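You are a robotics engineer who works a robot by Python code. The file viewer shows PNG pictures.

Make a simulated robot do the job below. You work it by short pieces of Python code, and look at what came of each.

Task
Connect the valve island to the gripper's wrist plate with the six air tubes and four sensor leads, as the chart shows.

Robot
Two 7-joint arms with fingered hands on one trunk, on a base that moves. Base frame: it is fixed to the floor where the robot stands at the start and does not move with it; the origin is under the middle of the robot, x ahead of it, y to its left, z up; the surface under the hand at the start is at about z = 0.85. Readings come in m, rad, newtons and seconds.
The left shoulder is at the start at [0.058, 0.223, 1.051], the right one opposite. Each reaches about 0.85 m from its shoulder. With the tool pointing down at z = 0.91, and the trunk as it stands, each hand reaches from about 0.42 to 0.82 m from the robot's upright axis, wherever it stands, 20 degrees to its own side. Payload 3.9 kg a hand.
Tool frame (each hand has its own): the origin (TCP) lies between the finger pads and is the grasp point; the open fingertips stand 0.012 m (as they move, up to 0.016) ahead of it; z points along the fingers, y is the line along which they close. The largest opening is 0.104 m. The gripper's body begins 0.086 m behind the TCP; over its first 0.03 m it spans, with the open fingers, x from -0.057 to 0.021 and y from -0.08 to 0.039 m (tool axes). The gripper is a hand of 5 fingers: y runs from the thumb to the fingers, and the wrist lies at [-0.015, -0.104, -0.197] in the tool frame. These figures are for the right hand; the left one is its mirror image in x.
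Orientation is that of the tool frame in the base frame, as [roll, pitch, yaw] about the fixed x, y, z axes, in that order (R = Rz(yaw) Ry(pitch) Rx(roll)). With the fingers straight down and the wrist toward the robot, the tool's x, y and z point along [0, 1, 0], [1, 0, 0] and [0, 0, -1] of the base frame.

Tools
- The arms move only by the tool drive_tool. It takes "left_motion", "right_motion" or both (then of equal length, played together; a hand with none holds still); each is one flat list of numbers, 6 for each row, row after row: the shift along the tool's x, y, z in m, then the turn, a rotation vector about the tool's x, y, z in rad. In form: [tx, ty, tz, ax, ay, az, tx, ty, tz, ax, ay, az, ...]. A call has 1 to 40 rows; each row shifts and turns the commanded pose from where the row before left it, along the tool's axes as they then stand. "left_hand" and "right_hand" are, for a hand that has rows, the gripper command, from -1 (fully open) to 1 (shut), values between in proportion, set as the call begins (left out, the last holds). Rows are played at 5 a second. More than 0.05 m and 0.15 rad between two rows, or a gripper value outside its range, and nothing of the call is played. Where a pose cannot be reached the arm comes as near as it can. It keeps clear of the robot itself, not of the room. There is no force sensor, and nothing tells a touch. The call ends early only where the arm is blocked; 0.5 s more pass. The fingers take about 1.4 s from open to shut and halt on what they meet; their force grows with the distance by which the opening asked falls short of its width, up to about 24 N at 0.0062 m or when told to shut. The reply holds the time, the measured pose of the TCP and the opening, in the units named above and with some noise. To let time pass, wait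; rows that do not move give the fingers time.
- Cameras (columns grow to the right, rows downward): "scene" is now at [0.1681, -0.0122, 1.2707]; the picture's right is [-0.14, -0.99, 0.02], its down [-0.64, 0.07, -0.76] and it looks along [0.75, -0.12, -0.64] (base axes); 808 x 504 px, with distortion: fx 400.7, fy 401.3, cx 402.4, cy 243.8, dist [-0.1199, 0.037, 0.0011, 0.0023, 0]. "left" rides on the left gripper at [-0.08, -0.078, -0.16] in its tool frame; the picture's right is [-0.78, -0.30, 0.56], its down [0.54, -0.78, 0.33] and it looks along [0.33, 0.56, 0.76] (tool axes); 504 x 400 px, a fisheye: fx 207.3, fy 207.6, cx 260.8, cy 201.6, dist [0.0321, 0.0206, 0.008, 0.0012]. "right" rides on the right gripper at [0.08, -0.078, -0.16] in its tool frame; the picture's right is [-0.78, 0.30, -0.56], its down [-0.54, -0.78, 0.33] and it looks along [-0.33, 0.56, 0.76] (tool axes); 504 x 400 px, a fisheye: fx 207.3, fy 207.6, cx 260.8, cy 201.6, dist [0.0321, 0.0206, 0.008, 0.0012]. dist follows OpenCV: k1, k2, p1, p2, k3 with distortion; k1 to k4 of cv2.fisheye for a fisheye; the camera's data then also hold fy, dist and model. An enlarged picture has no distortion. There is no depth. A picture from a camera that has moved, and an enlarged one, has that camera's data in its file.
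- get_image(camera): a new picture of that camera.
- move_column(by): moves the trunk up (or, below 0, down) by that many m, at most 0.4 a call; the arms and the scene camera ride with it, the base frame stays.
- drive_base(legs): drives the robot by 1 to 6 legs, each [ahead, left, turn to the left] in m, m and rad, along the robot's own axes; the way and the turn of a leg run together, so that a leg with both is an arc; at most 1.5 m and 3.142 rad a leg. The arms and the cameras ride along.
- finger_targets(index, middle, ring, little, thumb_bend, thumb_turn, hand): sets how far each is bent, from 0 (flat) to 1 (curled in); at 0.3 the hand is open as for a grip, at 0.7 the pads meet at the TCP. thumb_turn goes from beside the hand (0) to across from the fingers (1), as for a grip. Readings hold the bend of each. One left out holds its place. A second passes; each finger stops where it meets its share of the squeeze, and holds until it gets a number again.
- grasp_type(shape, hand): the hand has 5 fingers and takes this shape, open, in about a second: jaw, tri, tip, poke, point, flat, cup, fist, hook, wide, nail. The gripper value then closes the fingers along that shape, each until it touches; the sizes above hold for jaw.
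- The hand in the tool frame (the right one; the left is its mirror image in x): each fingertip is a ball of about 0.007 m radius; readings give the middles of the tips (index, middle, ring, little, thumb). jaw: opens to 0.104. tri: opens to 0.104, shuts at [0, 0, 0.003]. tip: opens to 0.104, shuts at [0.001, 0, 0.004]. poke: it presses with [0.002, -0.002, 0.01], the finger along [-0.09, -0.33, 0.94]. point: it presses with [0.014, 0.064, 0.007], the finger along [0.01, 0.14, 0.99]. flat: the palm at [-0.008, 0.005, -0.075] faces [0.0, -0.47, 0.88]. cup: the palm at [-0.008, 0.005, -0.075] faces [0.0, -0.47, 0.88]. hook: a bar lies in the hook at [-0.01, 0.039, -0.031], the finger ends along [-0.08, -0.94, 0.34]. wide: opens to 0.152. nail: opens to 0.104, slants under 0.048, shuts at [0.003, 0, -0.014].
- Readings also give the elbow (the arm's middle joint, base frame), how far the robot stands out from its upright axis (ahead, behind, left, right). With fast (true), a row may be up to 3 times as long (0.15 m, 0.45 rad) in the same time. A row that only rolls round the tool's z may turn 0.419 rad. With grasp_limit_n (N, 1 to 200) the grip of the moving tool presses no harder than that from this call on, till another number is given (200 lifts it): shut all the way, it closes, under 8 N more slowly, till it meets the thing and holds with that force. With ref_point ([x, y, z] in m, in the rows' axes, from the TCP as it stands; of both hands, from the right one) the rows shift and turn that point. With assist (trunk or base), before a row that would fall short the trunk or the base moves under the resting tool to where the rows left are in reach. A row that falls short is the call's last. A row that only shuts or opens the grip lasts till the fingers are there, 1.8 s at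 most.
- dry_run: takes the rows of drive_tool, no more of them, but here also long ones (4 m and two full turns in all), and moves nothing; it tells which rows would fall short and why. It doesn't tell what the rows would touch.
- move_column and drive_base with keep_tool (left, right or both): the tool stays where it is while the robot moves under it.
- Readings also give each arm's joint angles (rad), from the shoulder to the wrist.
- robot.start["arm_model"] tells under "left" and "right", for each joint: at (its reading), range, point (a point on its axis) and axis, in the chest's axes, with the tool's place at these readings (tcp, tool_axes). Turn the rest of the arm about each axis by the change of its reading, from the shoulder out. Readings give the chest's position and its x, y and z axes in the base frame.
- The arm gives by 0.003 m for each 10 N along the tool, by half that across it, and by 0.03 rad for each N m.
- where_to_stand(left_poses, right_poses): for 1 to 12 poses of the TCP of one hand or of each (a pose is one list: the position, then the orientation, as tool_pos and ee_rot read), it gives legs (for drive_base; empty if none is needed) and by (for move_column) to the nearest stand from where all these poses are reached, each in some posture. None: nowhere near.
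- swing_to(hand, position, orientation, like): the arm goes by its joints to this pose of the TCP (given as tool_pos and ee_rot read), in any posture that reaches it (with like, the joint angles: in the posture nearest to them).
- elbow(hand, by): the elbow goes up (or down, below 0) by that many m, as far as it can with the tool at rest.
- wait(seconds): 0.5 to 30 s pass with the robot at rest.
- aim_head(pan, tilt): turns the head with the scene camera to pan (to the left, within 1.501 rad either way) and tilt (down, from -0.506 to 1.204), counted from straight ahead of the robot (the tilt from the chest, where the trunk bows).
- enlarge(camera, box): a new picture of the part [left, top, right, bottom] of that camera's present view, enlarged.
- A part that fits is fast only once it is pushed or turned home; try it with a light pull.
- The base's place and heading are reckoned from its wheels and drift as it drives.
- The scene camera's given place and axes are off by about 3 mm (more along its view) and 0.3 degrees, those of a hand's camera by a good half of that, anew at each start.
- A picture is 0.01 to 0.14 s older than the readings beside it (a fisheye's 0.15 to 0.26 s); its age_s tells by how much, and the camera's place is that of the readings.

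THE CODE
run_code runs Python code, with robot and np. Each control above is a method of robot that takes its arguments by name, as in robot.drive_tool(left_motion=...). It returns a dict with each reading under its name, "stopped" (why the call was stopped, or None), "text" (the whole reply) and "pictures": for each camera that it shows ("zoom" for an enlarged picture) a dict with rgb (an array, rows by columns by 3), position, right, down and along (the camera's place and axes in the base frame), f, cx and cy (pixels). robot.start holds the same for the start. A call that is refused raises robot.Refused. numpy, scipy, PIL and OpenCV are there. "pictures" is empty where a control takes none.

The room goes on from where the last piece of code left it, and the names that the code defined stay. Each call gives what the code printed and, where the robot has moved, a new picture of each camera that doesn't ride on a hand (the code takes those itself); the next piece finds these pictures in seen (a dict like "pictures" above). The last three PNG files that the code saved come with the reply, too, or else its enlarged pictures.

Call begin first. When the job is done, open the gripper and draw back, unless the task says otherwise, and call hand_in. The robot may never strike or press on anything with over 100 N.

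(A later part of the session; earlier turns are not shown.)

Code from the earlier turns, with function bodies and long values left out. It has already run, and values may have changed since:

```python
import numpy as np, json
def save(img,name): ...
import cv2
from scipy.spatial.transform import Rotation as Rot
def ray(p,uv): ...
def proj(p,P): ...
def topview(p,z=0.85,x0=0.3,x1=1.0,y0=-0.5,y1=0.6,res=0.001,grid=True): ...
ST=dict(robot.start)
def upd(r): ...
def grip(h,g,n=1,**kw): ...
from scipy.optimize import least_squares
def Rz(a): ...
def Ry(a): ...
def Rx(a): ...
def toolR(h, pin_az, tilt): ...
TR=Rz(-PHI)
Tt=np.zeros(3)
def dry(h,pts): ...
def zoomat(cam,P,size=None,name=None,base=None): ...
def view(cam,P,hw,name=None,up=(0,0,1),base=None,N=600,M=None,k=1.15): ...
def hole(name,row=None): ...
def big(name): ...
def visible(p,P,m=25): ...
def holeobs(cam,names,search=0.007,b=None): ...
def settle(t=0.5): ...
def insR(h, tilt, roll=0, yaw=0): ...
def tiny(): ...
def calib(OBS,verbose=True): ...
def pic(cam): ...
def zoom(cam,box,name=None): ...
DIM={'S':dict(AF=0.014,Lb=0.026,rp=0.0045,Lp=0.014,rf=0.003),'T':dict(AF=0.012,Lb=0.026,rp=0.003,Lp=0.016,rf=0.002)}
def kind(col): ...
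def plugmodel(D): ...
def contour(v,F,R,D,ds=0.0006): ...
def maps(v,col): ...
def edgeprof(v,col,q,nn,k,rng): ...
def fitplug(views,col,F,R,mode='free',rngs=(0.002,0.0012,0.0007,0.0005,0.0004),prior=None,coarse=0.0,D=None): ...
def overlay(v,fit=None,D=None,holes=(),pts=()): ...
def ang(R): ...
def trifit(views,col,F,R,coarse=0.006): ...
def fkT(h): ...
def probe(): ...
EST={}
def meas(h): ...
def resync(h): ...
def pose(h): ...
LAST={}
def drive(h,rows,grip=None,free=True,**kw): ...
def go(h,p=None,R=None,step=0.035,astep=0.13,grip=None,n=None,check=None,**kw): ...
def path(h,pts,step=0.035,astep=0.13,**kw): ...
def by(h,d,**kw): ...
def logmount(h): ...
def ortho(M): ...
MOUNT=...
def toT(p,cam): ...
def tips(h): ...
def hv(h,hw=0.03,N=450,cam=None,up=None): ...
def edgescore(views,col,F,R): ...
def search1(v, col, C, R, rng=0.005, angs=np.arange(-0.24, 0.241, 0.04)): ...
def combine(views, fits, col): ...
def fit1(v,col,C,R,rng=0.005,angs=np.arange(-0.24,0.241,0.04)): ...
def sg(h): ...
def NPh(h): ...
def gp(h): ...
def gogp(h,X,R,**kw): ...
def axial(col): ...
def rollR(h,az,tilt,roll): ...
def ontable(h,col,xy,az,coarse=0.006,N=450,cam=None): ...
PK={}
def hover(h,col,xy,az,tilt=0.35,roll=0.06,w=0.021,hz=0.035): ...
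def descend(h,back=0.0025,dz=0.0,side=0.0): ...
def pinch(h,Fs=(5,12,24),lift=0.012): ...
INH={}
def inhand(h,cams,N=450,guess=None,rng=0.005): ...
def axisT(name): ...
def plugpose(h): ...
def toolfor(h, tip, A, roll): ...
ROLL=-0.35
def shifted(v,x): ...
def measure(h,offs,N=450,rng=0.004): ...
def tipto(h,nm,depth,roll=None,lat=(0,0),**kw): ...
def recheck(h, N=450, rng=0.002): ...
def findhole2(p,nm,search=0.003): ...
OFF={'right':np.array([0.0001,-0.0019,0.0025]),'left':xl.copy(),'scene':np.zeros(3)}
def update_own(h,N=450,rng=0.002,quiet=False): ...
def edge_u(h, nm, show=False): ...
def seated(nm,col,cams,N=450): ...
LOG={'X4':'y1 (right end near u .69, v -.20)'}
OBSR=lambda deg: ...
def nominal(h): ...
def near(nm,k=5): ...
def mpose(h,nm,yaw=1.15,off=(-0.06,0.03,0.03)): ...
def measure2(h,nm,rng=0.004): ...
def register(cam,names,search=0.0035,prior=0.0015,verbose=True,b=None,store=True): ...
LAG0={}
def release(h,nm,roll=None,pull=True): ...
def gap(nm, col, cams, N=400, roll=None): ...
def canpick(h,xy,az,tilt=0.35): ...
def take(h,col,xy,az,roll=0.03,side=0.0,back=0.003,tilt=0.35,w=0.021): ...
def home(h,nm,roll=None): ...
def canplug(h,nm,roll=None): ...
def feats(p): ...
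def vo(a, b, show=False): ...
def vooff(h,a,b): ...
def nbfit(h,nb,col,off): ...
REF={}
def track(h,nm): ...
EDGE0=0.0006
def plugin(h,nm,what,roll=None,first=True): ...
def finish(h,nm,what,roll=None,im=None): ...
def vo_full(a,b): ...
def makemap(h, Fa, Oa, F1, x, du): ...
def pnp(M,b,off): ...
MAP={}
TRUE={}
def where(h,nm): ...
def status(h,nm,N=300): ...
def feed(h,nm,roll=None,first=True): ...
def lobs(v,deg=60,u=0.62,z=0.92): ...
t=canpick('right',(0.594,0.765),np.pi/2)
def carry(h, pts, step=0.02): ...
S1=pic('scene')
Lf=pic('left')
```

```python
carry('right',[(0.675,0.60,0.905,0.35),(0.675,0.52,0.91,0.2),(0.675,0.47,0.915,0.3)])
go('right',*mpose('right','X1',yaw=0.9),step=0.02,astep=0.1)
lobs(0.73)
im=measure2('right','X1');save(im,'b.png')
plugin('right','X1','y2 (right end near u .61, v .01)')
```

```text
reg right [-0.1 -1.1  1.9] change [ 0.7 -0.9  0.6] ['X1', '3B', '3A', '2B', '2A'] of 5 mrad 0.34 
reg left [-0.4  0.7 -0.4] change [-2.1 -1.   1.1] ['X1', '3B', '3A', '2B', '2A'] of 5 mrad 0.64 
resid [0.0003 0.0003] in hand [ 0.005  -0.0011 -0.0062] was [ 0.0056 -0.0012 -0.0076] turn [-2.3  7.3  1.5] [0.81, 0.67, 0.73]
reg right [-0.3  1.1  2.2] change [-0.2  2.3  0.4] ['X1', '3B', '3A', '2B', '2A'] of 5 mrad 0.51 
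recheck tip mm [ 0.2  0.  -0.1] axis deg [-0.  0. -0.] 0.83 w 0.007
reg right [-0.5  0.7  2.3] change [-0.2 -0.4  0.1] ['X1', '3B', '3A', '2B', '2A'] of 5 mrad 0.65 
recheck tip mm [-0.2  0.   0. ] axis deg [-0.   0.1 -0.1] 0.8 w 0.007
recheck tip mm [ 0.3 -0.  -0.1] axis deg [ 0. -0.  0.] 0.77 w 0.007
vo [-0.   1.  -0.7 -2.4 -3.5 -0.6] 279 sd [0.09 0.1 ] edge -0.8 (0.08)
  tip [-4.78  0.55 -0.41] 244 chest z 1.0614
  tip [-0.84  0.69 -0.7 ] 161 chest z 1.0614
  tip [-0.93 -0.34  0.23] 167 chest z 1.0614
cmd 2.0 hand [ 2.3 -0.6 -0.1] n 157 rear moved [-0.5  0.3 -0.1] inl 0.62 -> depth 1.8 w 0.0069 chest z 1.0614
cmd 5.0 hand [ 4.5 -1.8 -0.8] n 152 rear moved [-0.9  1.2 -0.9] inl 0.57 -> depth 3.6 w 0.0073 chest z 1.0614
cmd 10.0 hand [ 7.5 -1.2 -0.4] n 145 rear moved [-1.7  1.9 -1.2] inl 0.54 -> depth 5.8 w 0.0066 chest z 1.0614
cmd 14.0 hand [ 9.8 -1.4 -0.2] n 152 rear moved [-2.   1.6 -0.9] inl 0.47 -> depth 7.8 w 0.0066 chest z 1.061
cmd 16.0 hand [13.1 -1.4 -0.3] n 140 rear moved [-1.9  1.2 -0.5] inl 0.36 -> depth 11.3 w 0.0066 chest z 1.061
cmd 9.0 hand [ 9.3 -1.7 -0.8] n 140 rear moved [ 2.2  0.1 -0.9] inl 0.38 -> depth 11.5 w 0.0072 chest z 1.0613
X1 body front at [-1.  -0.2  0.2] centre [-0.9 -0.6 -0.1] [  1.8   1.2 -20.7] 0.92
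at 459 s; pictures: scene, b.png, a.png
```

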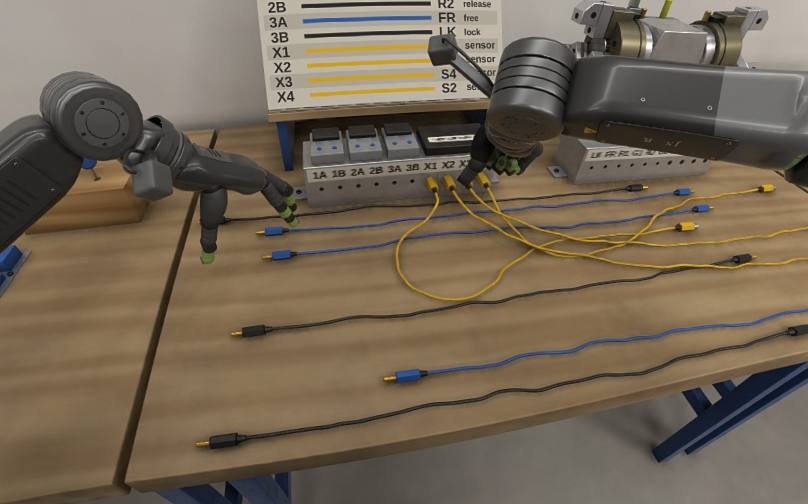

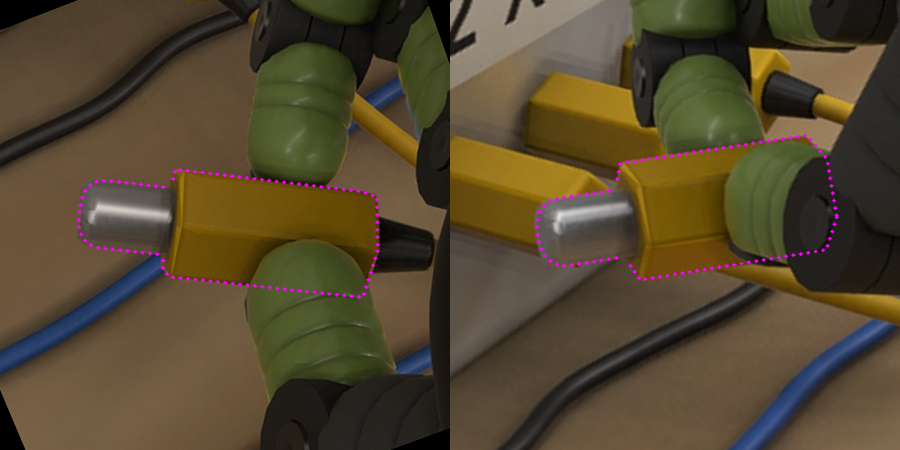

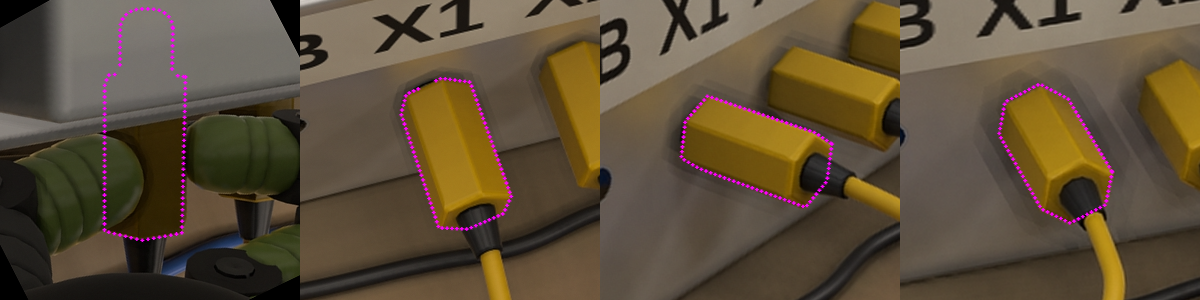

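```python
go('left',[0.60,0.90,0.96],OBSR(70))
def camto(h,pos,R):
    return np.array(pos)-R@MOUNT[h][0]
R=insR('right',0.2,0.3,0.3);P=camto('right',[0.747,0.40,1.115],R);print(P,dry('right',[(P,R)]).split('\n')[0])
go('right',P,R,step=0.02);settle()
v=view('right',hole('X2')+[-0.015,-0.015,0],0.07,N=1100,M=500,up=(1,0,0));save(v['rgb'],'a.png')
print(v['position'])
```

```text
[0.709 0.364 0.927] every row is in reach
[0.7445 0.3994 1.115 ]
at 463 s; pictures: scene, a.png
```

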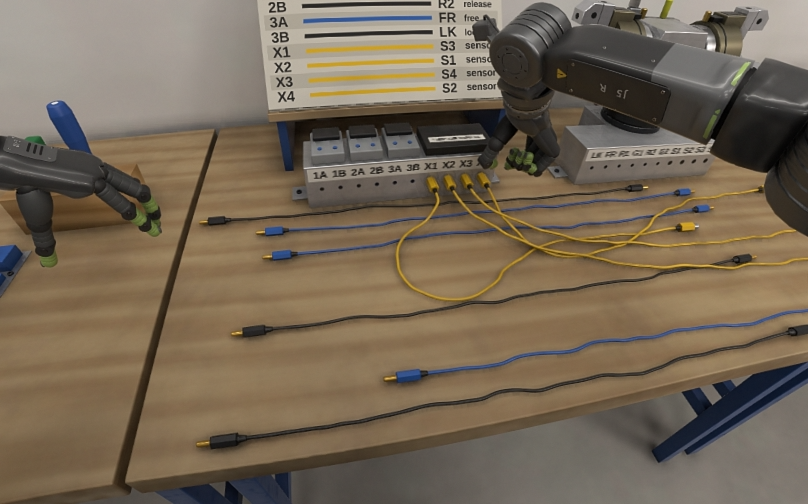

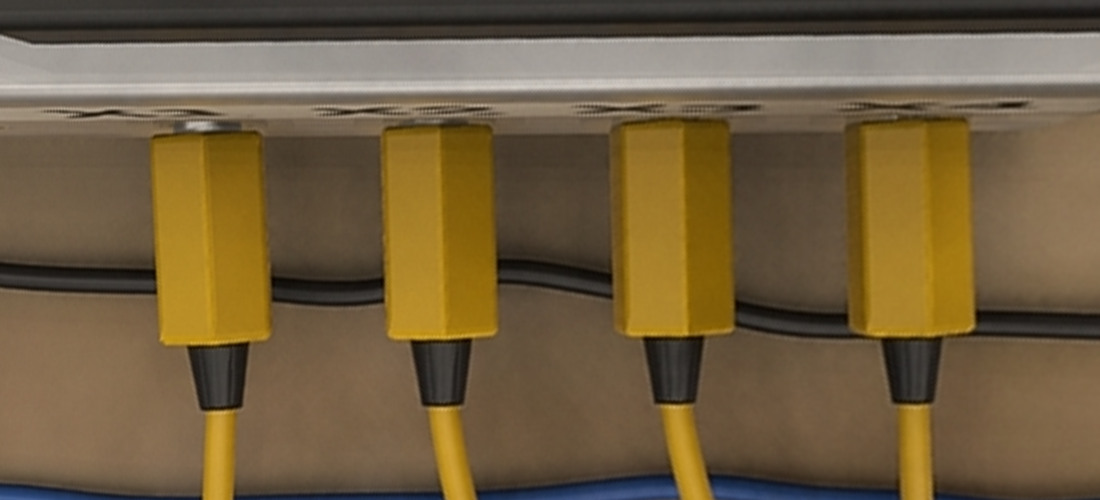

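```python
def seat(h,nm,push=0.0055,look=None):
    A=axisT(nm);R=A@insR(h,0.4,0.05);B=np.array([0,0,0.0035]);X=hole(nm)-A[:,0]*0.0365
    P0_,R0_=pose(h);top=X+[0,0,0.04]-R@B-OFF[h]
    go(h,top,R,step=0.02,grip=0.72);settle();register(h,near(nm,4),verbose=False)
    go(h,X-R@B-OFF[h],R,step=0.008,free=False);settle()
    ims=[view(h,X-OFF[h],0.03,N=300,up=(1,0,0))['rgb']]
    grip(h,1.0,1,grasp_limit_n=6,free=False);w=ST[h+'_grip_width']
    by(h,A[:,0]*(0.003+push),step=0.0015,free=False);settle()
    print(nm,'w',w,ST[h+'_grip_width'],'resid',np.round(LAST[h][0]*1000,1),ST[h+'_fingertips'][0],ST[h+'_fingertips'][4])
    ims.append(view(h,X-OFF[h],0.03,N=300,up=(1,0,0))['rgb'])
    by(h,-A[:,0]*(push-0.001),step=0.003,free=False);grip(h,0.72,3);by(h,-A[:,0]*0.004,free=False)
    by(h,[0,0,0.04],step=0.012)
    return np.hstack(ims)
def topcheck(h,nm,name='b.png',hw=0.07):
    s=sg(h);R=insR(h,0.2,0.3,0.3*s);P=camto(h,hole(nm)+[-0.009,0,0.235],R)
    go(h,P,R,step=0.02);settle()
    v=view(h,hole(nm)+[-0.015,0,0]-OFF[h],hw,N=1100,M=400,up=(1,0,0));save(v['rgb'],name);return v
by('right',[-0.03,0,0.02]);upd(robot.grasp_type(shape='tip',hand='right'))
save(np.hstack([seat('right','X1'),seat('right','X2')]),'a.png')
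v=topcheck('right','X2')
```

```text
X1 w 0.004 0.0023 resid [-4.2  1.2 -0.8] [0.001, 0.0104, 0.0045] [-0.0022, -0.0074, 0.003]
X2 w 0.0001 0.0 resid [-3.9 -2.1 -0.2] [0.0009, 0.0088, 0.0047] [-0.0023, -0.0066, 0.0032]
at 489 s; pictures: scene, a.png, b.png
```

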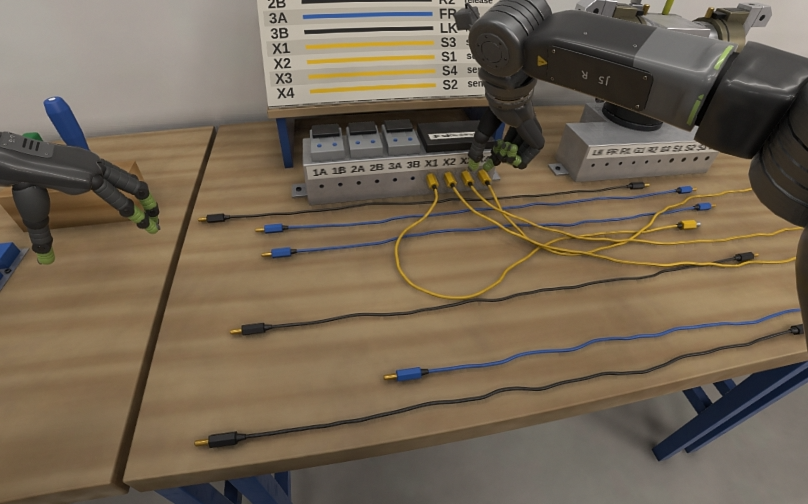

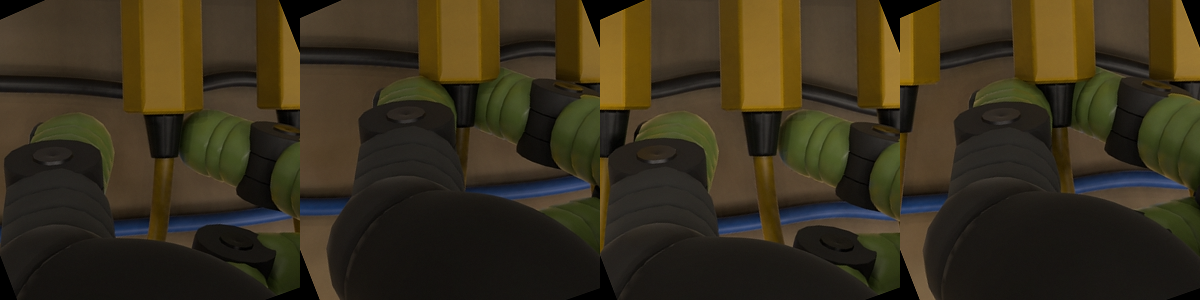

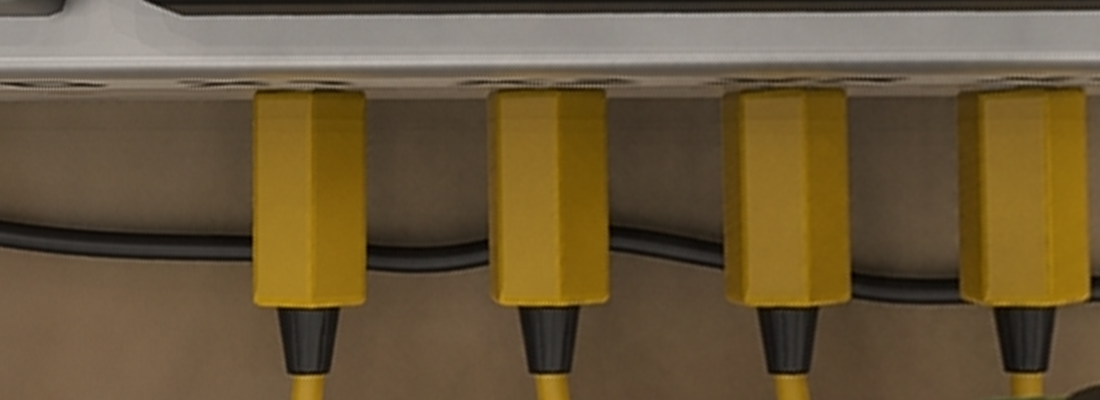

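```python
def odo(): return np.array(ST['robot x, y, heading'],float)
def stand():
    o=odo();p=TR@np.r_[o[:2],0]+Tt;return np.r_[p[:2],o[2]+np.arctan2(TR[1,0],TR[0,0])]
def rebase(names,search=0.008):
    global TR,Tt
    for it in range(2):
        b=pic('scene');G=[]
        for nm in names:
            if not visible(b,hole(nm),10): continue
            f=findhole2(shifted(zoomat('scene',hole(nm),136,None,b),OFF['scene']),nm,search)
            if f['good']>0.8 and f['con']>0.55: G.append(f)
        if not G: print('rebase: nothing seen');return
        o=b['position']+OFF['scene'];c=np.mean([hole(f['name']) for f in G],0)
        def res(x):
            R=Rz(x[2]);oo=c+R@(o-c)+[x[0],x[1],0];out=[x/[0.02,0.02,0.01]]
            for f in G:
                d=R@f['d'];X=hole(f['name'])-oo;out.append((X-d*(d@X))/0.0002)
            return np.concatenate(out)
        s=least_squares(res,np.zeros(3),x_scale=1e-3,loss='soft_l1');x=s.x
        R=Rz(x[2]);t=c-R@c+[x[0],x[1],0];TR=R@TR;Tt=R@Tt+t
        for h in EST: EST[h]['p']=R@EST[h]['p']+t;EST[h]['R']=R@EST[h]['R']
        print('rebase',np.round(x*1000,1),[f['name'] for f in G],'rms',round(float(np.sqrt(np.mean(s.fun[3:]**2)))*0.2,2),'stand',stand());search=0.003
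def driveto(u,v,th=0.0,keep=None):
    s0=stand();d=Rz(-s0[2])@np.array([u-s0[0],v-s0[1],0])
    kw={'keep_tool':keep} if keep else {}
    r=upd(robot.drive_base(legs=[[float(d[0]),float(d[1]),float(th-s0[2])]],**kw));settle();s1=stand()
    R=Rz(s1[2]-s0[2])
    for h in EST:
        if keep in(h,'both'): resync(h);continue
        EST[h]['p']=R@(EST[h]['p']-np.r_[s0[:2],0])+np.r_[s1[:2],0];EST[h]['R']=R@EST[h]['R'];EST[h]['vp']+=0.001**2;EST[h]['vr']+=0.002**2
    print('stand',s1,{h:np.round((meas(h)[0]-EST[h]['p'])*1000,1) for h in EST})
go('right',[0.58,0.35,0.97],toolR('right',1.2,0.35))
upd(robot.grasp_type(shape='nail',hand='right'));grip('right',0.6,3)
go('left',[0.56,0.88,1.0],OBSR(70))
driveto(0.05,0.75)
upd(robot.aim_head(pan=-0.3,tilt=0.6));settle()
rebase(['1A','1B','2A','2B','3A','3B','LK','R1','R2'])
for xy in((0.519,0.733),(0.43,0.56),(0.385,0.76)): print(xy,canpick('right',xy,np.pi/2))
S=pic('scene');save(topview(S,z=0.855,x0=0.33,x1=0.8,y0=-0.3,y1=0.9),'a.png')
```

```text
stand [ 0.0513  0.7528 -0.0036] {'left': array([ 0.5, -1.7, -0.7]), 'right': array([ 0.2, -1.6, -1.1])}
rebase [0.4 1.5 1.8] ['1A', '1B', '2A', '2B', '3A', '3B'] rms 0.03 stand [ 0.0514  0.7531 -0.0017]
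rebase [-0.  -0.   0.5] ['1A', '1B', '2A', '2B', '3A', '3B'] rms 0.03 stand [ 0.0512  0.7527 -0.0012]
(0.519, 0.733) every row is in reach
(0.43, 0.56) right hand would fall short: row 2, 3 (row 2: joint 4 at its end (1 is at the shoulder); short by 0.011 m and 0.017 rad; the last pose is in reach with the trunk moved by 0.05 m; with assist the robot looks for a place from which the rows are in reach)
(0.385, 0.76) right hand would fall short: row 4, 5 (row 4: joint 4 at its end (1 is at the shoulder); short by 0.091 m and 0.105 rad; the last pose is in reach with the trunk moved by 0.05 m; with assist the robot looks for a place from which the rows are in reach)
at 500 s; pictures: scene, a.png
```

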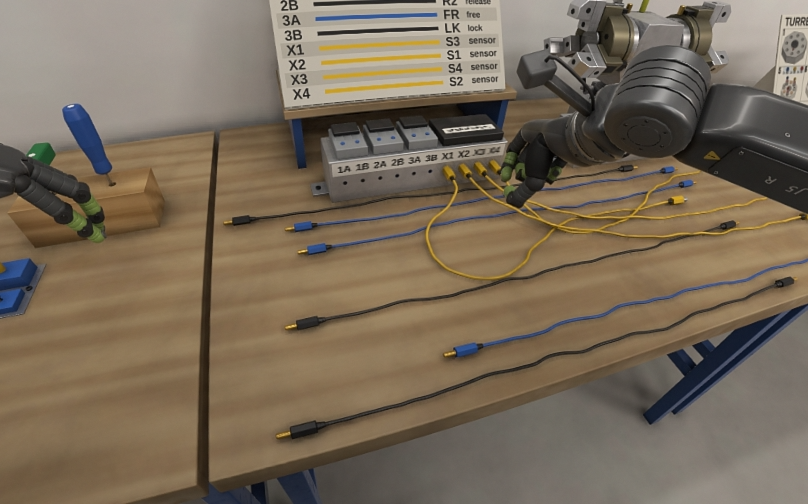

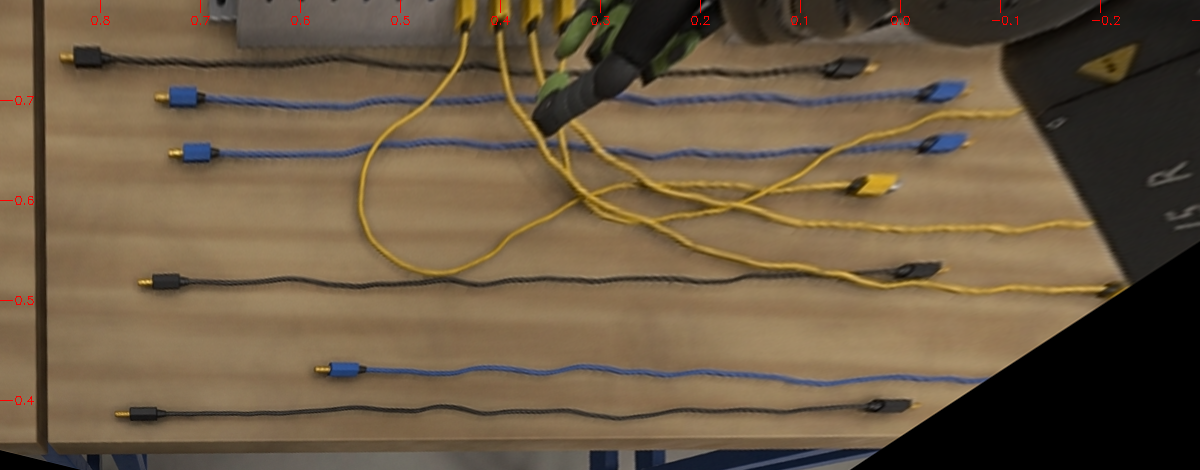

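```python
def nominal(h):
    K=PK[h];Rt=rollR(h,0,K['tilt']-0.1,0).T;INH[h]=(np.array([0.004*sg(h),-0.0015,-0.0078 if K['col']=='y' else -0.0085]),Rt)
go('left',[0.60,1.02,0.99],OBSR(75))
ok,im=take('right','k',(0.518,0.733),np.pi/2,w=0.019)
if ok:
    carry('right',[(0.54,0.725,0.905,1.2),(0.61,0.69,0.905,0.7),(0.67,0.60,0.91,0.35),(0.675,0.51,0.915,0.4)])
    go('right',*mpose('right','3B',yaw=1.05),step=0.02,astep=0.1)
    lobs(0.76)
    save(np.hstack([im,measure2('right','3B')]),'a.png');print(canplug('right','3B'))
```

```text
hover [0.5159 0.7364 0.8572] [91.2 -0.   0.1] 0.96 w 0.0202
down [0.5167 0.7368 0.8572] [89.6  0.   0.1] 0.67 [-0.0004 -0.0024  0.0001] [0.003, 0.0166, -0.0129] [0.0024, -0.0172, -0.0146]
pinch [0.0089, 0.0088, 0.0077, 0.0072] [0.0047, 0.0102, -0.0144] [0.0034, -0.0119, -0.0148]
reg right [-0.5 -2.4  1.8] change [-0.5 -1.4 -0.5] ['3B', '3A', '2B', '2A', '1B'] of 5 mrad 0.14 
reg left [-0.3 -0.3  0.5] change [ 0.6 -0.8  0.6] ['3B', '3A', '2B', '2A', '1B'] of 5 mrad 0.57 
resid [0.0004 0.0004] in hand [ 0.0048 -0.0013 -0.0086] was [ 0.004  -0.0015 -0.0085] turn [-1.2  3.4  2.5] [0.84, 0.62, 0.66]
every row is in reach
at 526 s; pictures: scene, a.png
```

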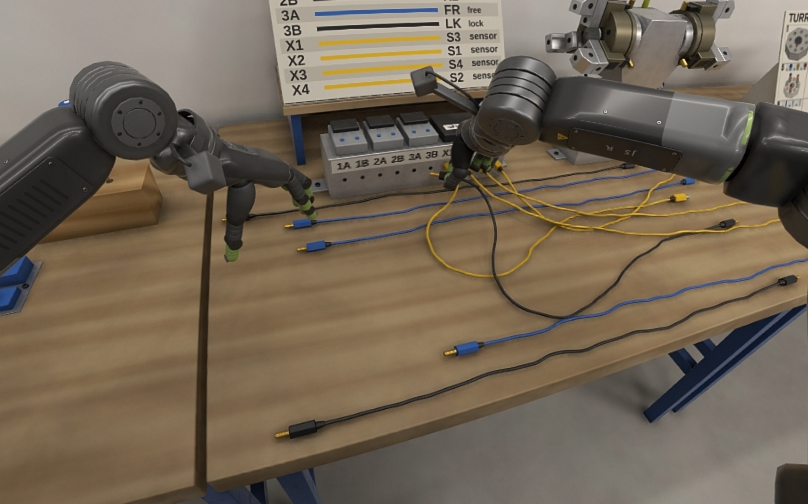

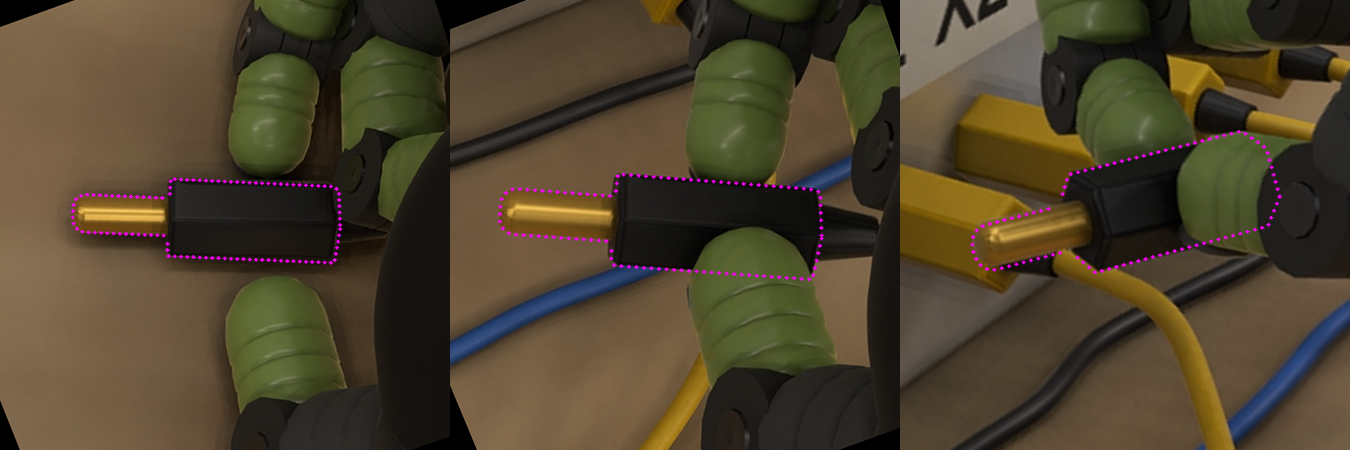

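```python
def home(h,nm,roll=None):
    Lp=DIM[kind(PK[h]['col'])]['Lp'];ims=[];last=-1
    for d in Lp+np.array([-0.005,-0.001,0.002,0.004,0.006,0.0075]):
        tipto(h,nm,d,roll,step=0.002,free=False);settle();im,dep=status(h,nm);ims.append(im)
        if d>Lp+0.003 and dep>Lp-0.001 and dep-last<0.0006: break
        if d-dep>0.0075: break
        last=dep
    return ims,dep
plugin('right','3B','k2 (right end near u .53, v -.01)')
```

```text
reg right [-0.4  0.9  1.7] change [ 0.2  3.3 -0.1] ['3B', '3A', '2B', '2A', '1B'] of 5 mrad 0.83 
recheck tip mm [ 0.4  0.1 -0.1] axis deg [ 0.  -0.2  0.2] 0.8 w 0.0071
reg right [-0.3  1.5  1.3] change [ 0.1  0.6 -0.4] ['3B', '3A', '2B', '2A', '1B'] of 5 mrad 0.42 
recheck tip mm [-0.4  0.1  0. ] axis deg [-0.   0.1 -0.1] 0.82 w 0.0071
recheck tip mm [-0.4 -0.   0.1] axis deg [-0.  -0.2  0.2] 0.81 w 0.0071
vo [-0.  -1.7  1.  -0.4  0.6 -2.3] 349 sd [0.09 0.09] edge 0.9 (0.05)
  tip [-4.75 -1.54  0.86] 301 chest z 1.0568
  tip [-0.77 -1.03 -0.84] 187 chest z 1.0568
  tip [-1.6  -0.49 -0.13] 210 chest z 1.0568
  tip [-1.51 -0.56 -0.21] 198 chest z 1.0568
  tip [-1.51 -0.5  -0.23] 205 chest z 1.0568
  tip [-1.15 -0.49  0.44] 199 chest z 1.0568
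  tip [-1.09  0.02 -0.95] 185 chest z 1.0568
  tip [-1.21  0.08 -0.89] 190 chest z 1.0568
cmd 2.0 hand [ 1.7 -0.5 -0.4] n 206 rear moved [ 0.8 -0.  -0.2] inl 0.60 -> depth 2.5 w 0.0064 chest z 1.0568
cmd 5.0 hand [4.2 0.9 0.2] n 185 rear moved [-0.1  0.5 -0.5] inl 0.69 -> depth 4.1 w 0.006 chest z 1.0568
cmd 10.0 hand [ 8.9  1.5 -0.3] n 177 rear moved [-2.   1.2 -0.6] inl 0.64 -> depth 6.9 w 0.0066 chest z 1.0568
cmd 14.0 hand [10.7  1.2 -0.2] n 170 rear moved [-2.1  0.9 -0.3] inl 0.55 -> depth 8.7 w 0.0061 chest z 1.0571
cmd 17.0 hand [12.3  0.8 -0.1] n 164 rear moved [-2.2  0.9 -0.2] inl 0.54 -> depth 10.1 w 0.0061 chest z 1.0571
cmd 19.0 hand [13.2  0.7 -0.2] n 186 rear moved [-2.1  0.7 -0.1] inl 0.47 -> depth 11.1 w 0.0061 chest z 1.0565
not home
at 552 s; pictures: scene, a.png
```

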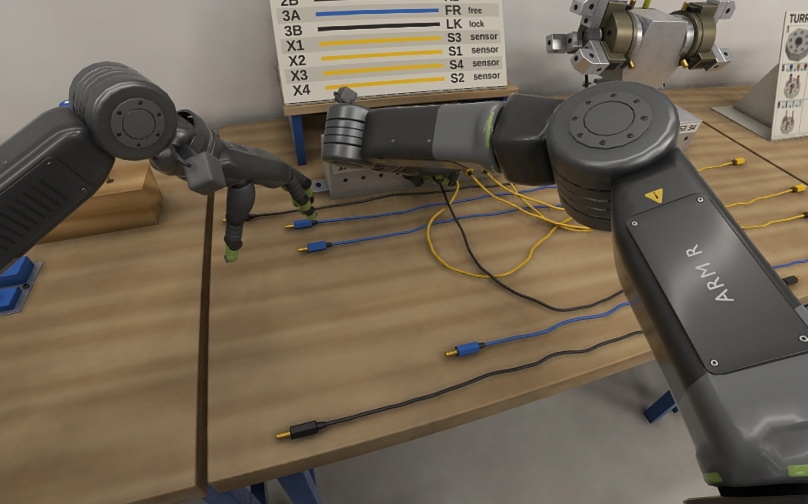

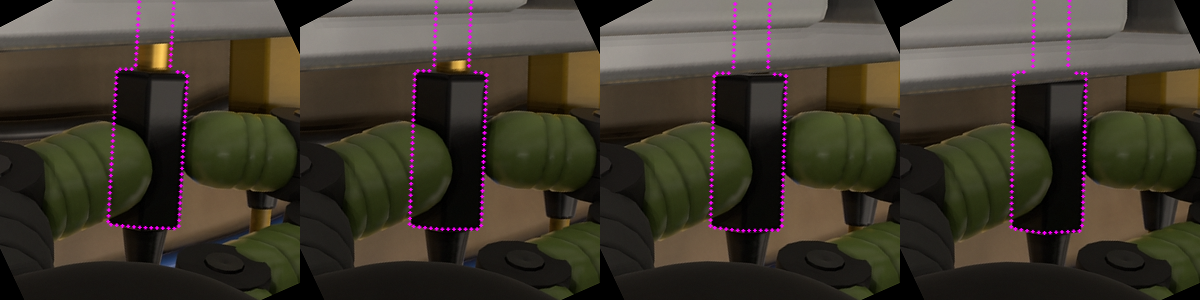

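```python
settle();im,dep=status('right','3B');print(TRUE['right'],LAST['right'])
X=MAP['right']['X'];m=(X[:,0]>0.78)&(X[:,0]<1.0)&(X[:,2]>0.96)&(X[:,1]>0.3)
Xs=X[m];print(Xs[np.argsort(Xs[:,2])][::6])
b=pic('right');print('cam',b['position'])
L=pic('left');vl=view('left',b['position']+[0,-0.02,-0.03],0.09,N=600)
vs=view('scene',b['position']+[0,-0.02,-0.03],0.1,N=600)
save(np.hstack([vl['rgb'],vs['rgb']]),'a.png');save(b['rgb'],'b.png')
```

```text
cmd 12.1 hand [12.5  0.7 -0.3] n 167 rear moved [-1.6  0.9 -0.5] inl 0.49 -> depth 10.9 w 0.0064 chest z 1.0574
(array([ 0.0004,  0.0008, -0.0003]), array([ 0.001 ,  0.0002, -0.0015]), 167) (array([ 0.0018, -0.0002, -0.0018]), array([0.0034, 0.0018, 0.003 ]))
[[0.8693 0.4812 0.9692]
 [0.8755 0.3499 0.99  ]
 [0.879  0.3964 0.9911]
 [0.8832 0.4339 0.9936]
 [0.8823 0.3617 0.9975]
 [0.8837 0.408  0.999 ]
 [0.8878 0.4037 1.0048]
 [0.8898 0.4166 1.0102]
 [0.8917 0.339  1.0113]
 [0.8926 0.3981 1.0136]
 [0.8942 0.3173 1.0153]
 [0.8943 0.3416 1.0177]
 [0.8953 0.3351 1.0193]
 [0.8999 0.4064 1.0256]
 [0.9014 0.3372 1.0297]
 [0.9013 0.3324 1.0316]
 [0.9063 0.3734 1.0358]
 [0.9077 0.3241 1.0394]]
cam [0.764  0.6181 1.0162]
at 552 s; pictures: scene, a.png, b.png
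```

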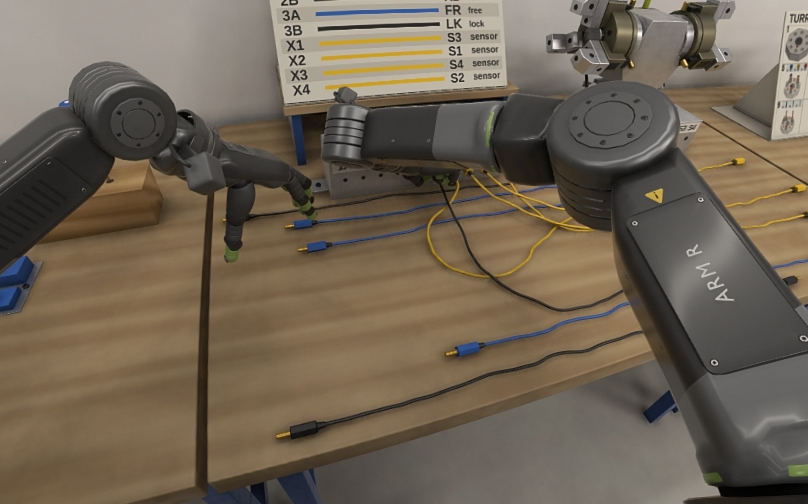

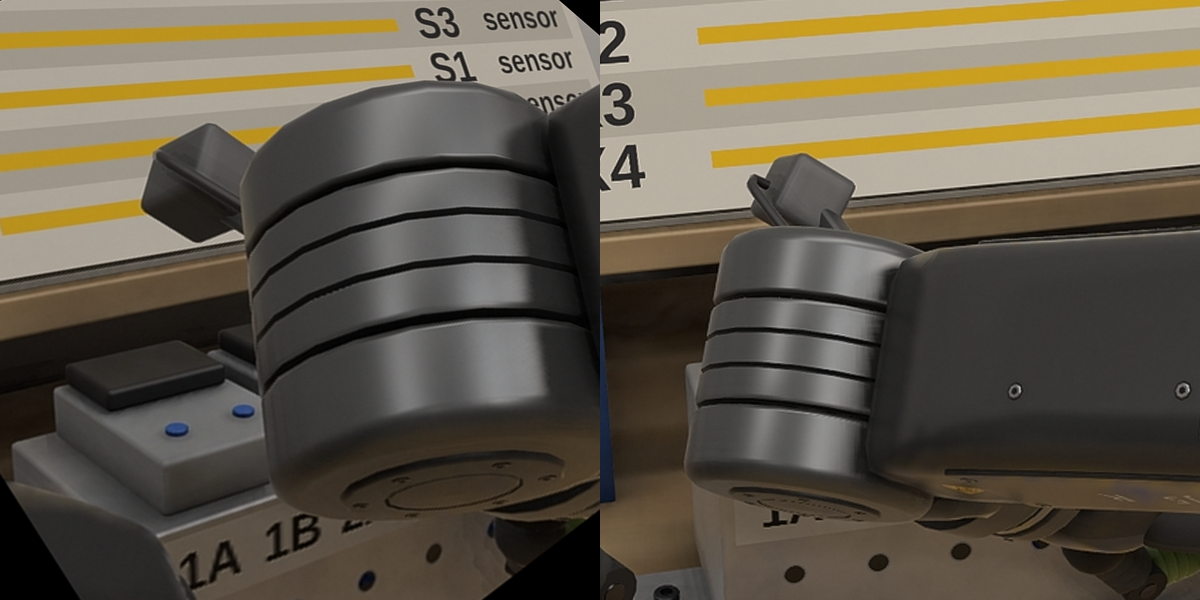

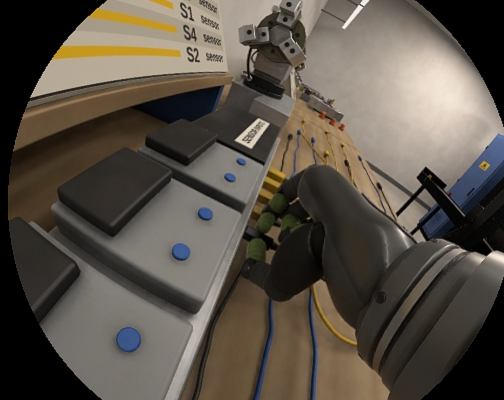

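```python
def wiggle(h,nm,d,roll=None,amp=0.001,aa=0.025):
    A=axisT(nm);roll=ROLL if roll is None else roll;pts=[]
    Lp=DIM[kind(PK[h]['col'])]['Lp']
    for y,z in((1,0),(0,1),(-1,0),(0,-1),(1,0),(0,1),(-1,0),(0,-1),(0,0)):
        Aw=A@Rz(-aa*y)@Ry(aa*z);P,R=toolfor(h,hole(nm)+A[:,0]*d,Aw,roll);pts.append((P-OFF[h],R))
    path(h,pts,free=False);settle()
ims=[]
tipto('right','3B',0.017,step=0.002,free=False);settle();ims.append(status('right','3B')[0])
wiggle('right','3B',0.017);ims.append(status('right','3B')[0])
tipto('right','3B',0.019,step=0.002,free=False);settle();ims.append(status('right','3B')[0])
wiggle('right','3B',0.019);ims.append(status('right','3B')[0])
save(np.hstack(ims),'a.png')
```

```text
cmd 17.0 hand [12.8  0.5 -0.3] n 167 rear moved [-2.   1.  -0.4] inl 0.53 -> depth 10.8 w 0.0064 chest z 1.0573
cmd 17.0 hand [13.2  0.7 -0.4] n 171 rear moved [-1.8  0.8 -0.3] inl 0.47 -> depth 11.4 w 0.0064 chest z 1.0572
cmd 19.0 hand [13.5  0.6 -0.4] n 180 rear moved [-2.1  0.7 -0.1] inl 0.46 -> depth 11.4 w 0.0064 chest z 1.056
cmd 19.0 hand [13.9  0.8 -0.2] n 173 rear moved [-2.2  0.7 -0.1] inl 0.41 -> depth 11.7 w 0.0063 chest z 1.0559
at 560 s; pictures: scene, a.png
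```

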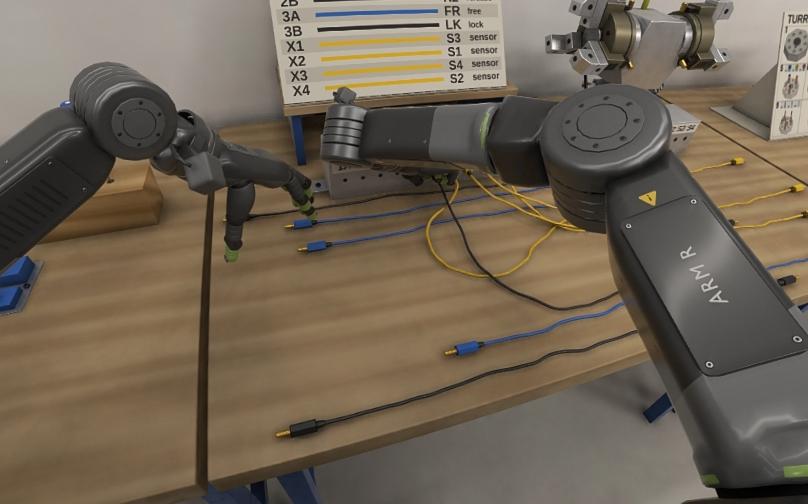

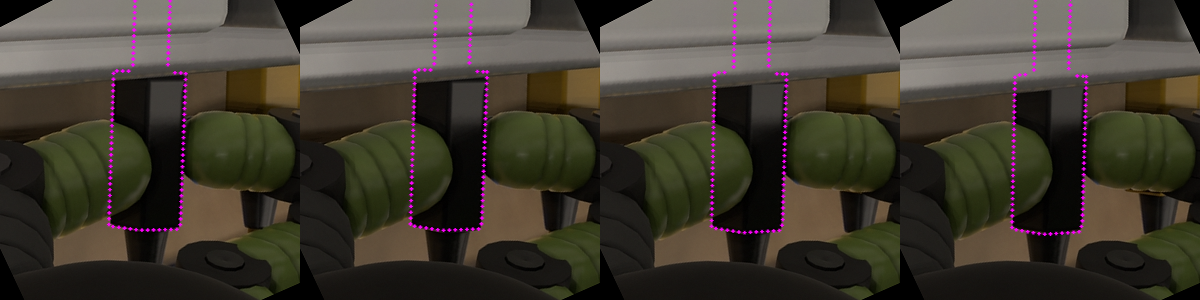

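```python
def release(h,nm,roll=None,pull=True,at=None):
    Lp=DIM[kind(PK[h]['col'])]['Lp'];s=sg(h);roll=ROLL if roll is None else roll;at=Lp if at is None else at
    tipto(h,nm,at+0.0015,roll,step=0.002,free=False)
    im=None
    if pull:
        grip(h,1.0,2,grasp_limit_n=3,free=False);settle()
        tipto(h,nm,at-0.0025,roll,step=0.002,free=False);settle();im,dep=status(h,nm)
    grip(h,0.58,3);settle()
    P,R=pose(h);A=axisT(nm);upv=A@Rx(s*roll)@np.array([0,0,1.])
    path(h,[(P+upv*0.02-A[:,0]*0.004,R),(P+upv*0.035+[-0.03,0,0.025],R)],step=0.012)
    go(h,P+[-0.07,-0.03*s,0.075],insR(h,0.35,0,0.8*s),step=0.02);settle()
    return im
release('right','3B',pull=False,at=0.0115);LOG['3B']='k2 (right end near u .53, v -.01)'
v=topcheck('right','3B')
```

```text
at 571 s; pictures: scene, b.png
```

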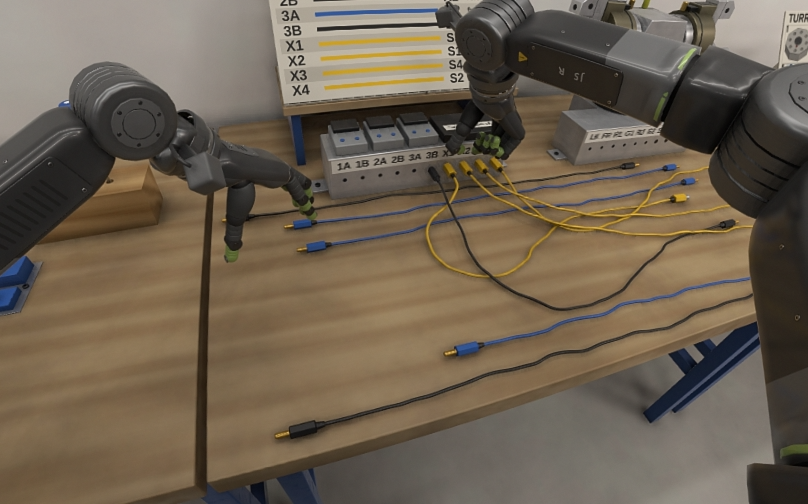

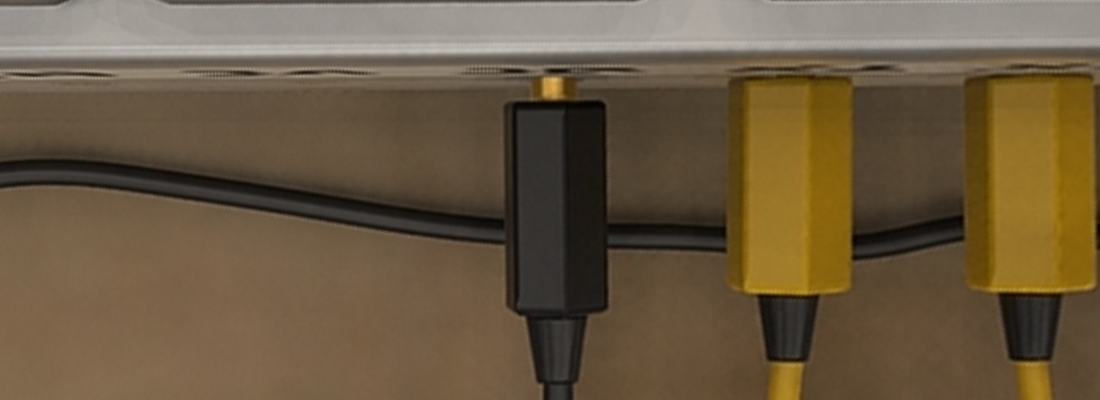

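```python
def seat(h,nm,gap0=0.001,end=0.028,F=8,steps=1):
    A=axisT(nm);R=A@insR(h,0.4,0.05);B=np.array([0,0,0.0035]);start=0.0358+gap0;X=hole(nm)-A[:,0]*start
    top=X+[0,0,0.04]-R@B-OFF[h]
    go(h,top,R,step=0.02,grip=0.72);settle();register(h,near(nm,4),verbose=False)
    go(h,X-R@B-OFF[h],R,step=0.008,free=False);settle()
    vw=lambda: view(h,hole(nm)-A[:,0]*0.022-OFF[h],0.028,N=300,up=(1,0,0))['rgb']
    ims=[vw()]
    grip(h,1.0,1,grasp_limit_n=F,free=False);w=ST[h+'_grip_width']
    for i in range(steps):
        by(h,A[:,0]*(start-end)/steps,step=0.0015,free=False);settle()
        print(nm,'w',w,ST[h+'_grip_width'],'resid',np.round(LAST[h][0]*1000,1),ST[h+'_fingertips'][0],ST[h+'_fingertips'][4]);ims.append(vw())
    by(h,-A[:,0]*(0.0325-end),step=0.003,free=False);grip(h,0.72,3);by(h,-A[:,0]*0.004,free=False)
    by(h,[0,0,0.04],step=0.012)
    return np.hstack(ims)
by('right',[-0.03,0,0.02]);upd(robot.grasp_type(shape='tip',hand='right'))
save(seat('right','3B',0.003,steps=3),'a.png')
v=topcheck('right','3B')
```

```text
3B w 0.0004 0.0004 resid [-2.9  0.3 -0.4] [0.0012, 0.0058, 0.0039] [-0.0012, -0.0097, 0.0027]
3B w 0.0004 0.0003 resid [-3.6 -1.8 -0. ] [0.0011, 0.0066, 0.0047] [-0.0043, -0.0088, 0.0019]
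3B w 0.0004 0.0003 resid [-4.2 -0.4  0.7] [0.0011, 0.0066, 0.0047] [-0.0043, -0.0088, 0.0019]
at 590 s; pictures: scene, a.png, b.png
```

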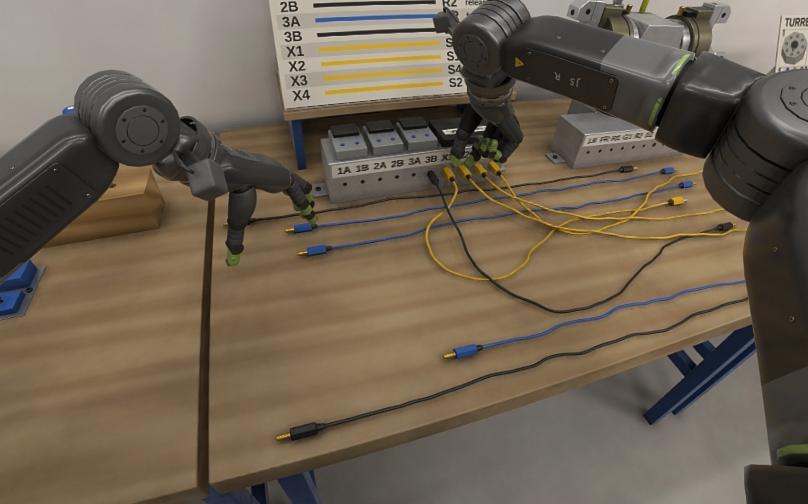

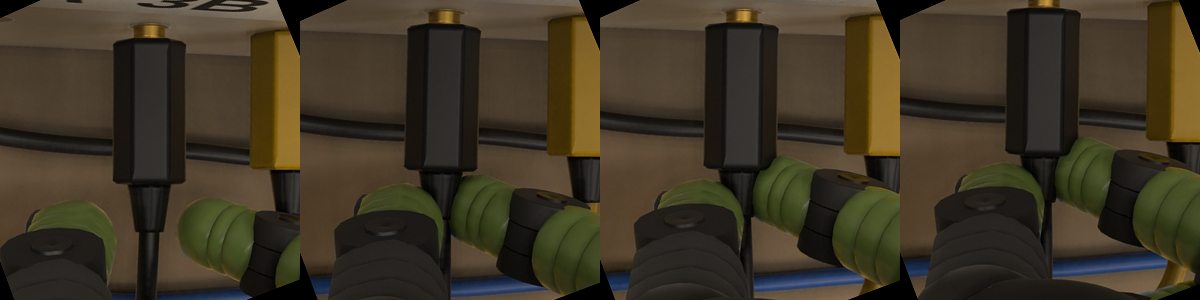

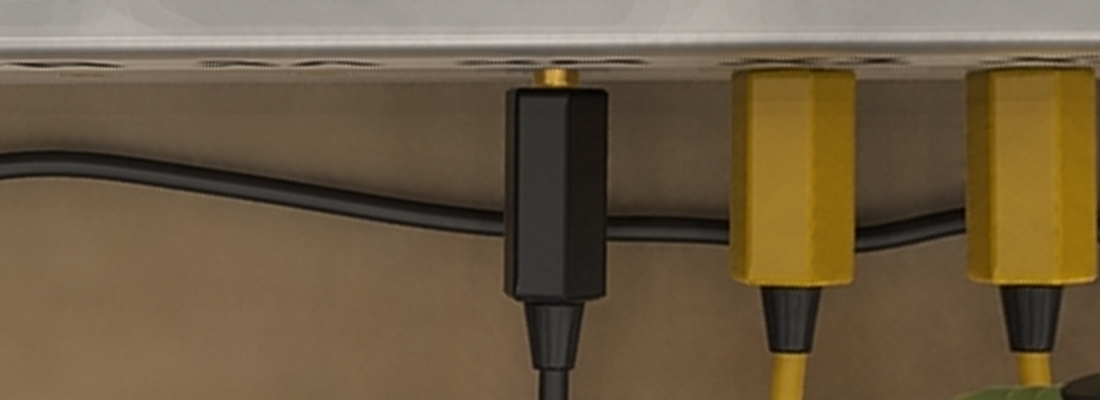

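```python
def seat(h,nm,gap0=0.001,ends=(0.028,),F=8):
    A=axisT(nm);R=A@insR(h,0.4,0.05);B=np.array([0,0,0.0035]);start=0.035+gap0;X=hole(nm)-A[:,0]*start
    top=X+[0,0,0.04]-R@B-OFF[h]
    go(h,top,R,step=0.02,grip=0.72);settle();register(h,near(nm,4),verbose=False)
    go(h,X-R@B-OFF[h],R,step=0.008,free=False);settle()
    vw=lambda: view(h,hole(nm)-A[:,0]*0.018-OFF[h],0.028,N=300,up=(1,0,0))['rgb']
    ims=[]
    grip(h,1.0,1,grasp_limit_n=F,free=False);w=ST[h+'_grip_width'];at=start
    for e in ends:
        by(h,A[:,0]*(at-e),step=0.0015,free=False);settle();at=e
        print(nm,'to',e,'w',w,ST[h+'_grip_width'],'resid',np.round(LAST[h][0]*1000,1),ST[h+'_fingertips'][0],ST[h+'_fingertips'][4]);ims.append(vw())
        if LAST[h][0]@A[:,0]<-0.0075: break
    by(h,-A[:,0]*(0.0315-at),step=0.003,free=False);grip(h,0.72,3);by(h,-A[:,0]*0.005,free=False)
    by(h,[0,0,0.04],step=0.012)
    return np.hstack(ims)
save(seat('right','3B',0.002,ends=(0.028,0.0265,0.025,0.0235)),'a.png')
v=topcheck('right','3B')
```

```text
3B to 0.028 w 0.0001 0.0001 resid [-4.8 -1.   0.3] [0.0019, 0.0068, 0.0051] [-0.0041, -0.0092, 0.0029]
3B to 0.0265 w 0.0001 0.0001 resid [-4.3 -0.3 -0.9] [0.0019, 0.0068, 0.0051] [-0.0041, -0.0092, 0.0029]
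3B to 0.025 w 0.0001 0.0001 resid [-5.4 -0.  -0.9] [0.0009, 0.0088, 0.0051] [-0.0035, -0.0082, 0.0032]
!! off right [-0.0075 -0.0009  0.0006] [-0.0014  0.0105 -0.0075]
3B to 0.0235 w 0.0001 0.0001 resid [-7.5 -0.9  0.6] [0.0009, 0.0088, 0.0051] [-0.0035, -0.0082, 0.0032]
at 607 s; pictures: scene, a.png, b.png
```

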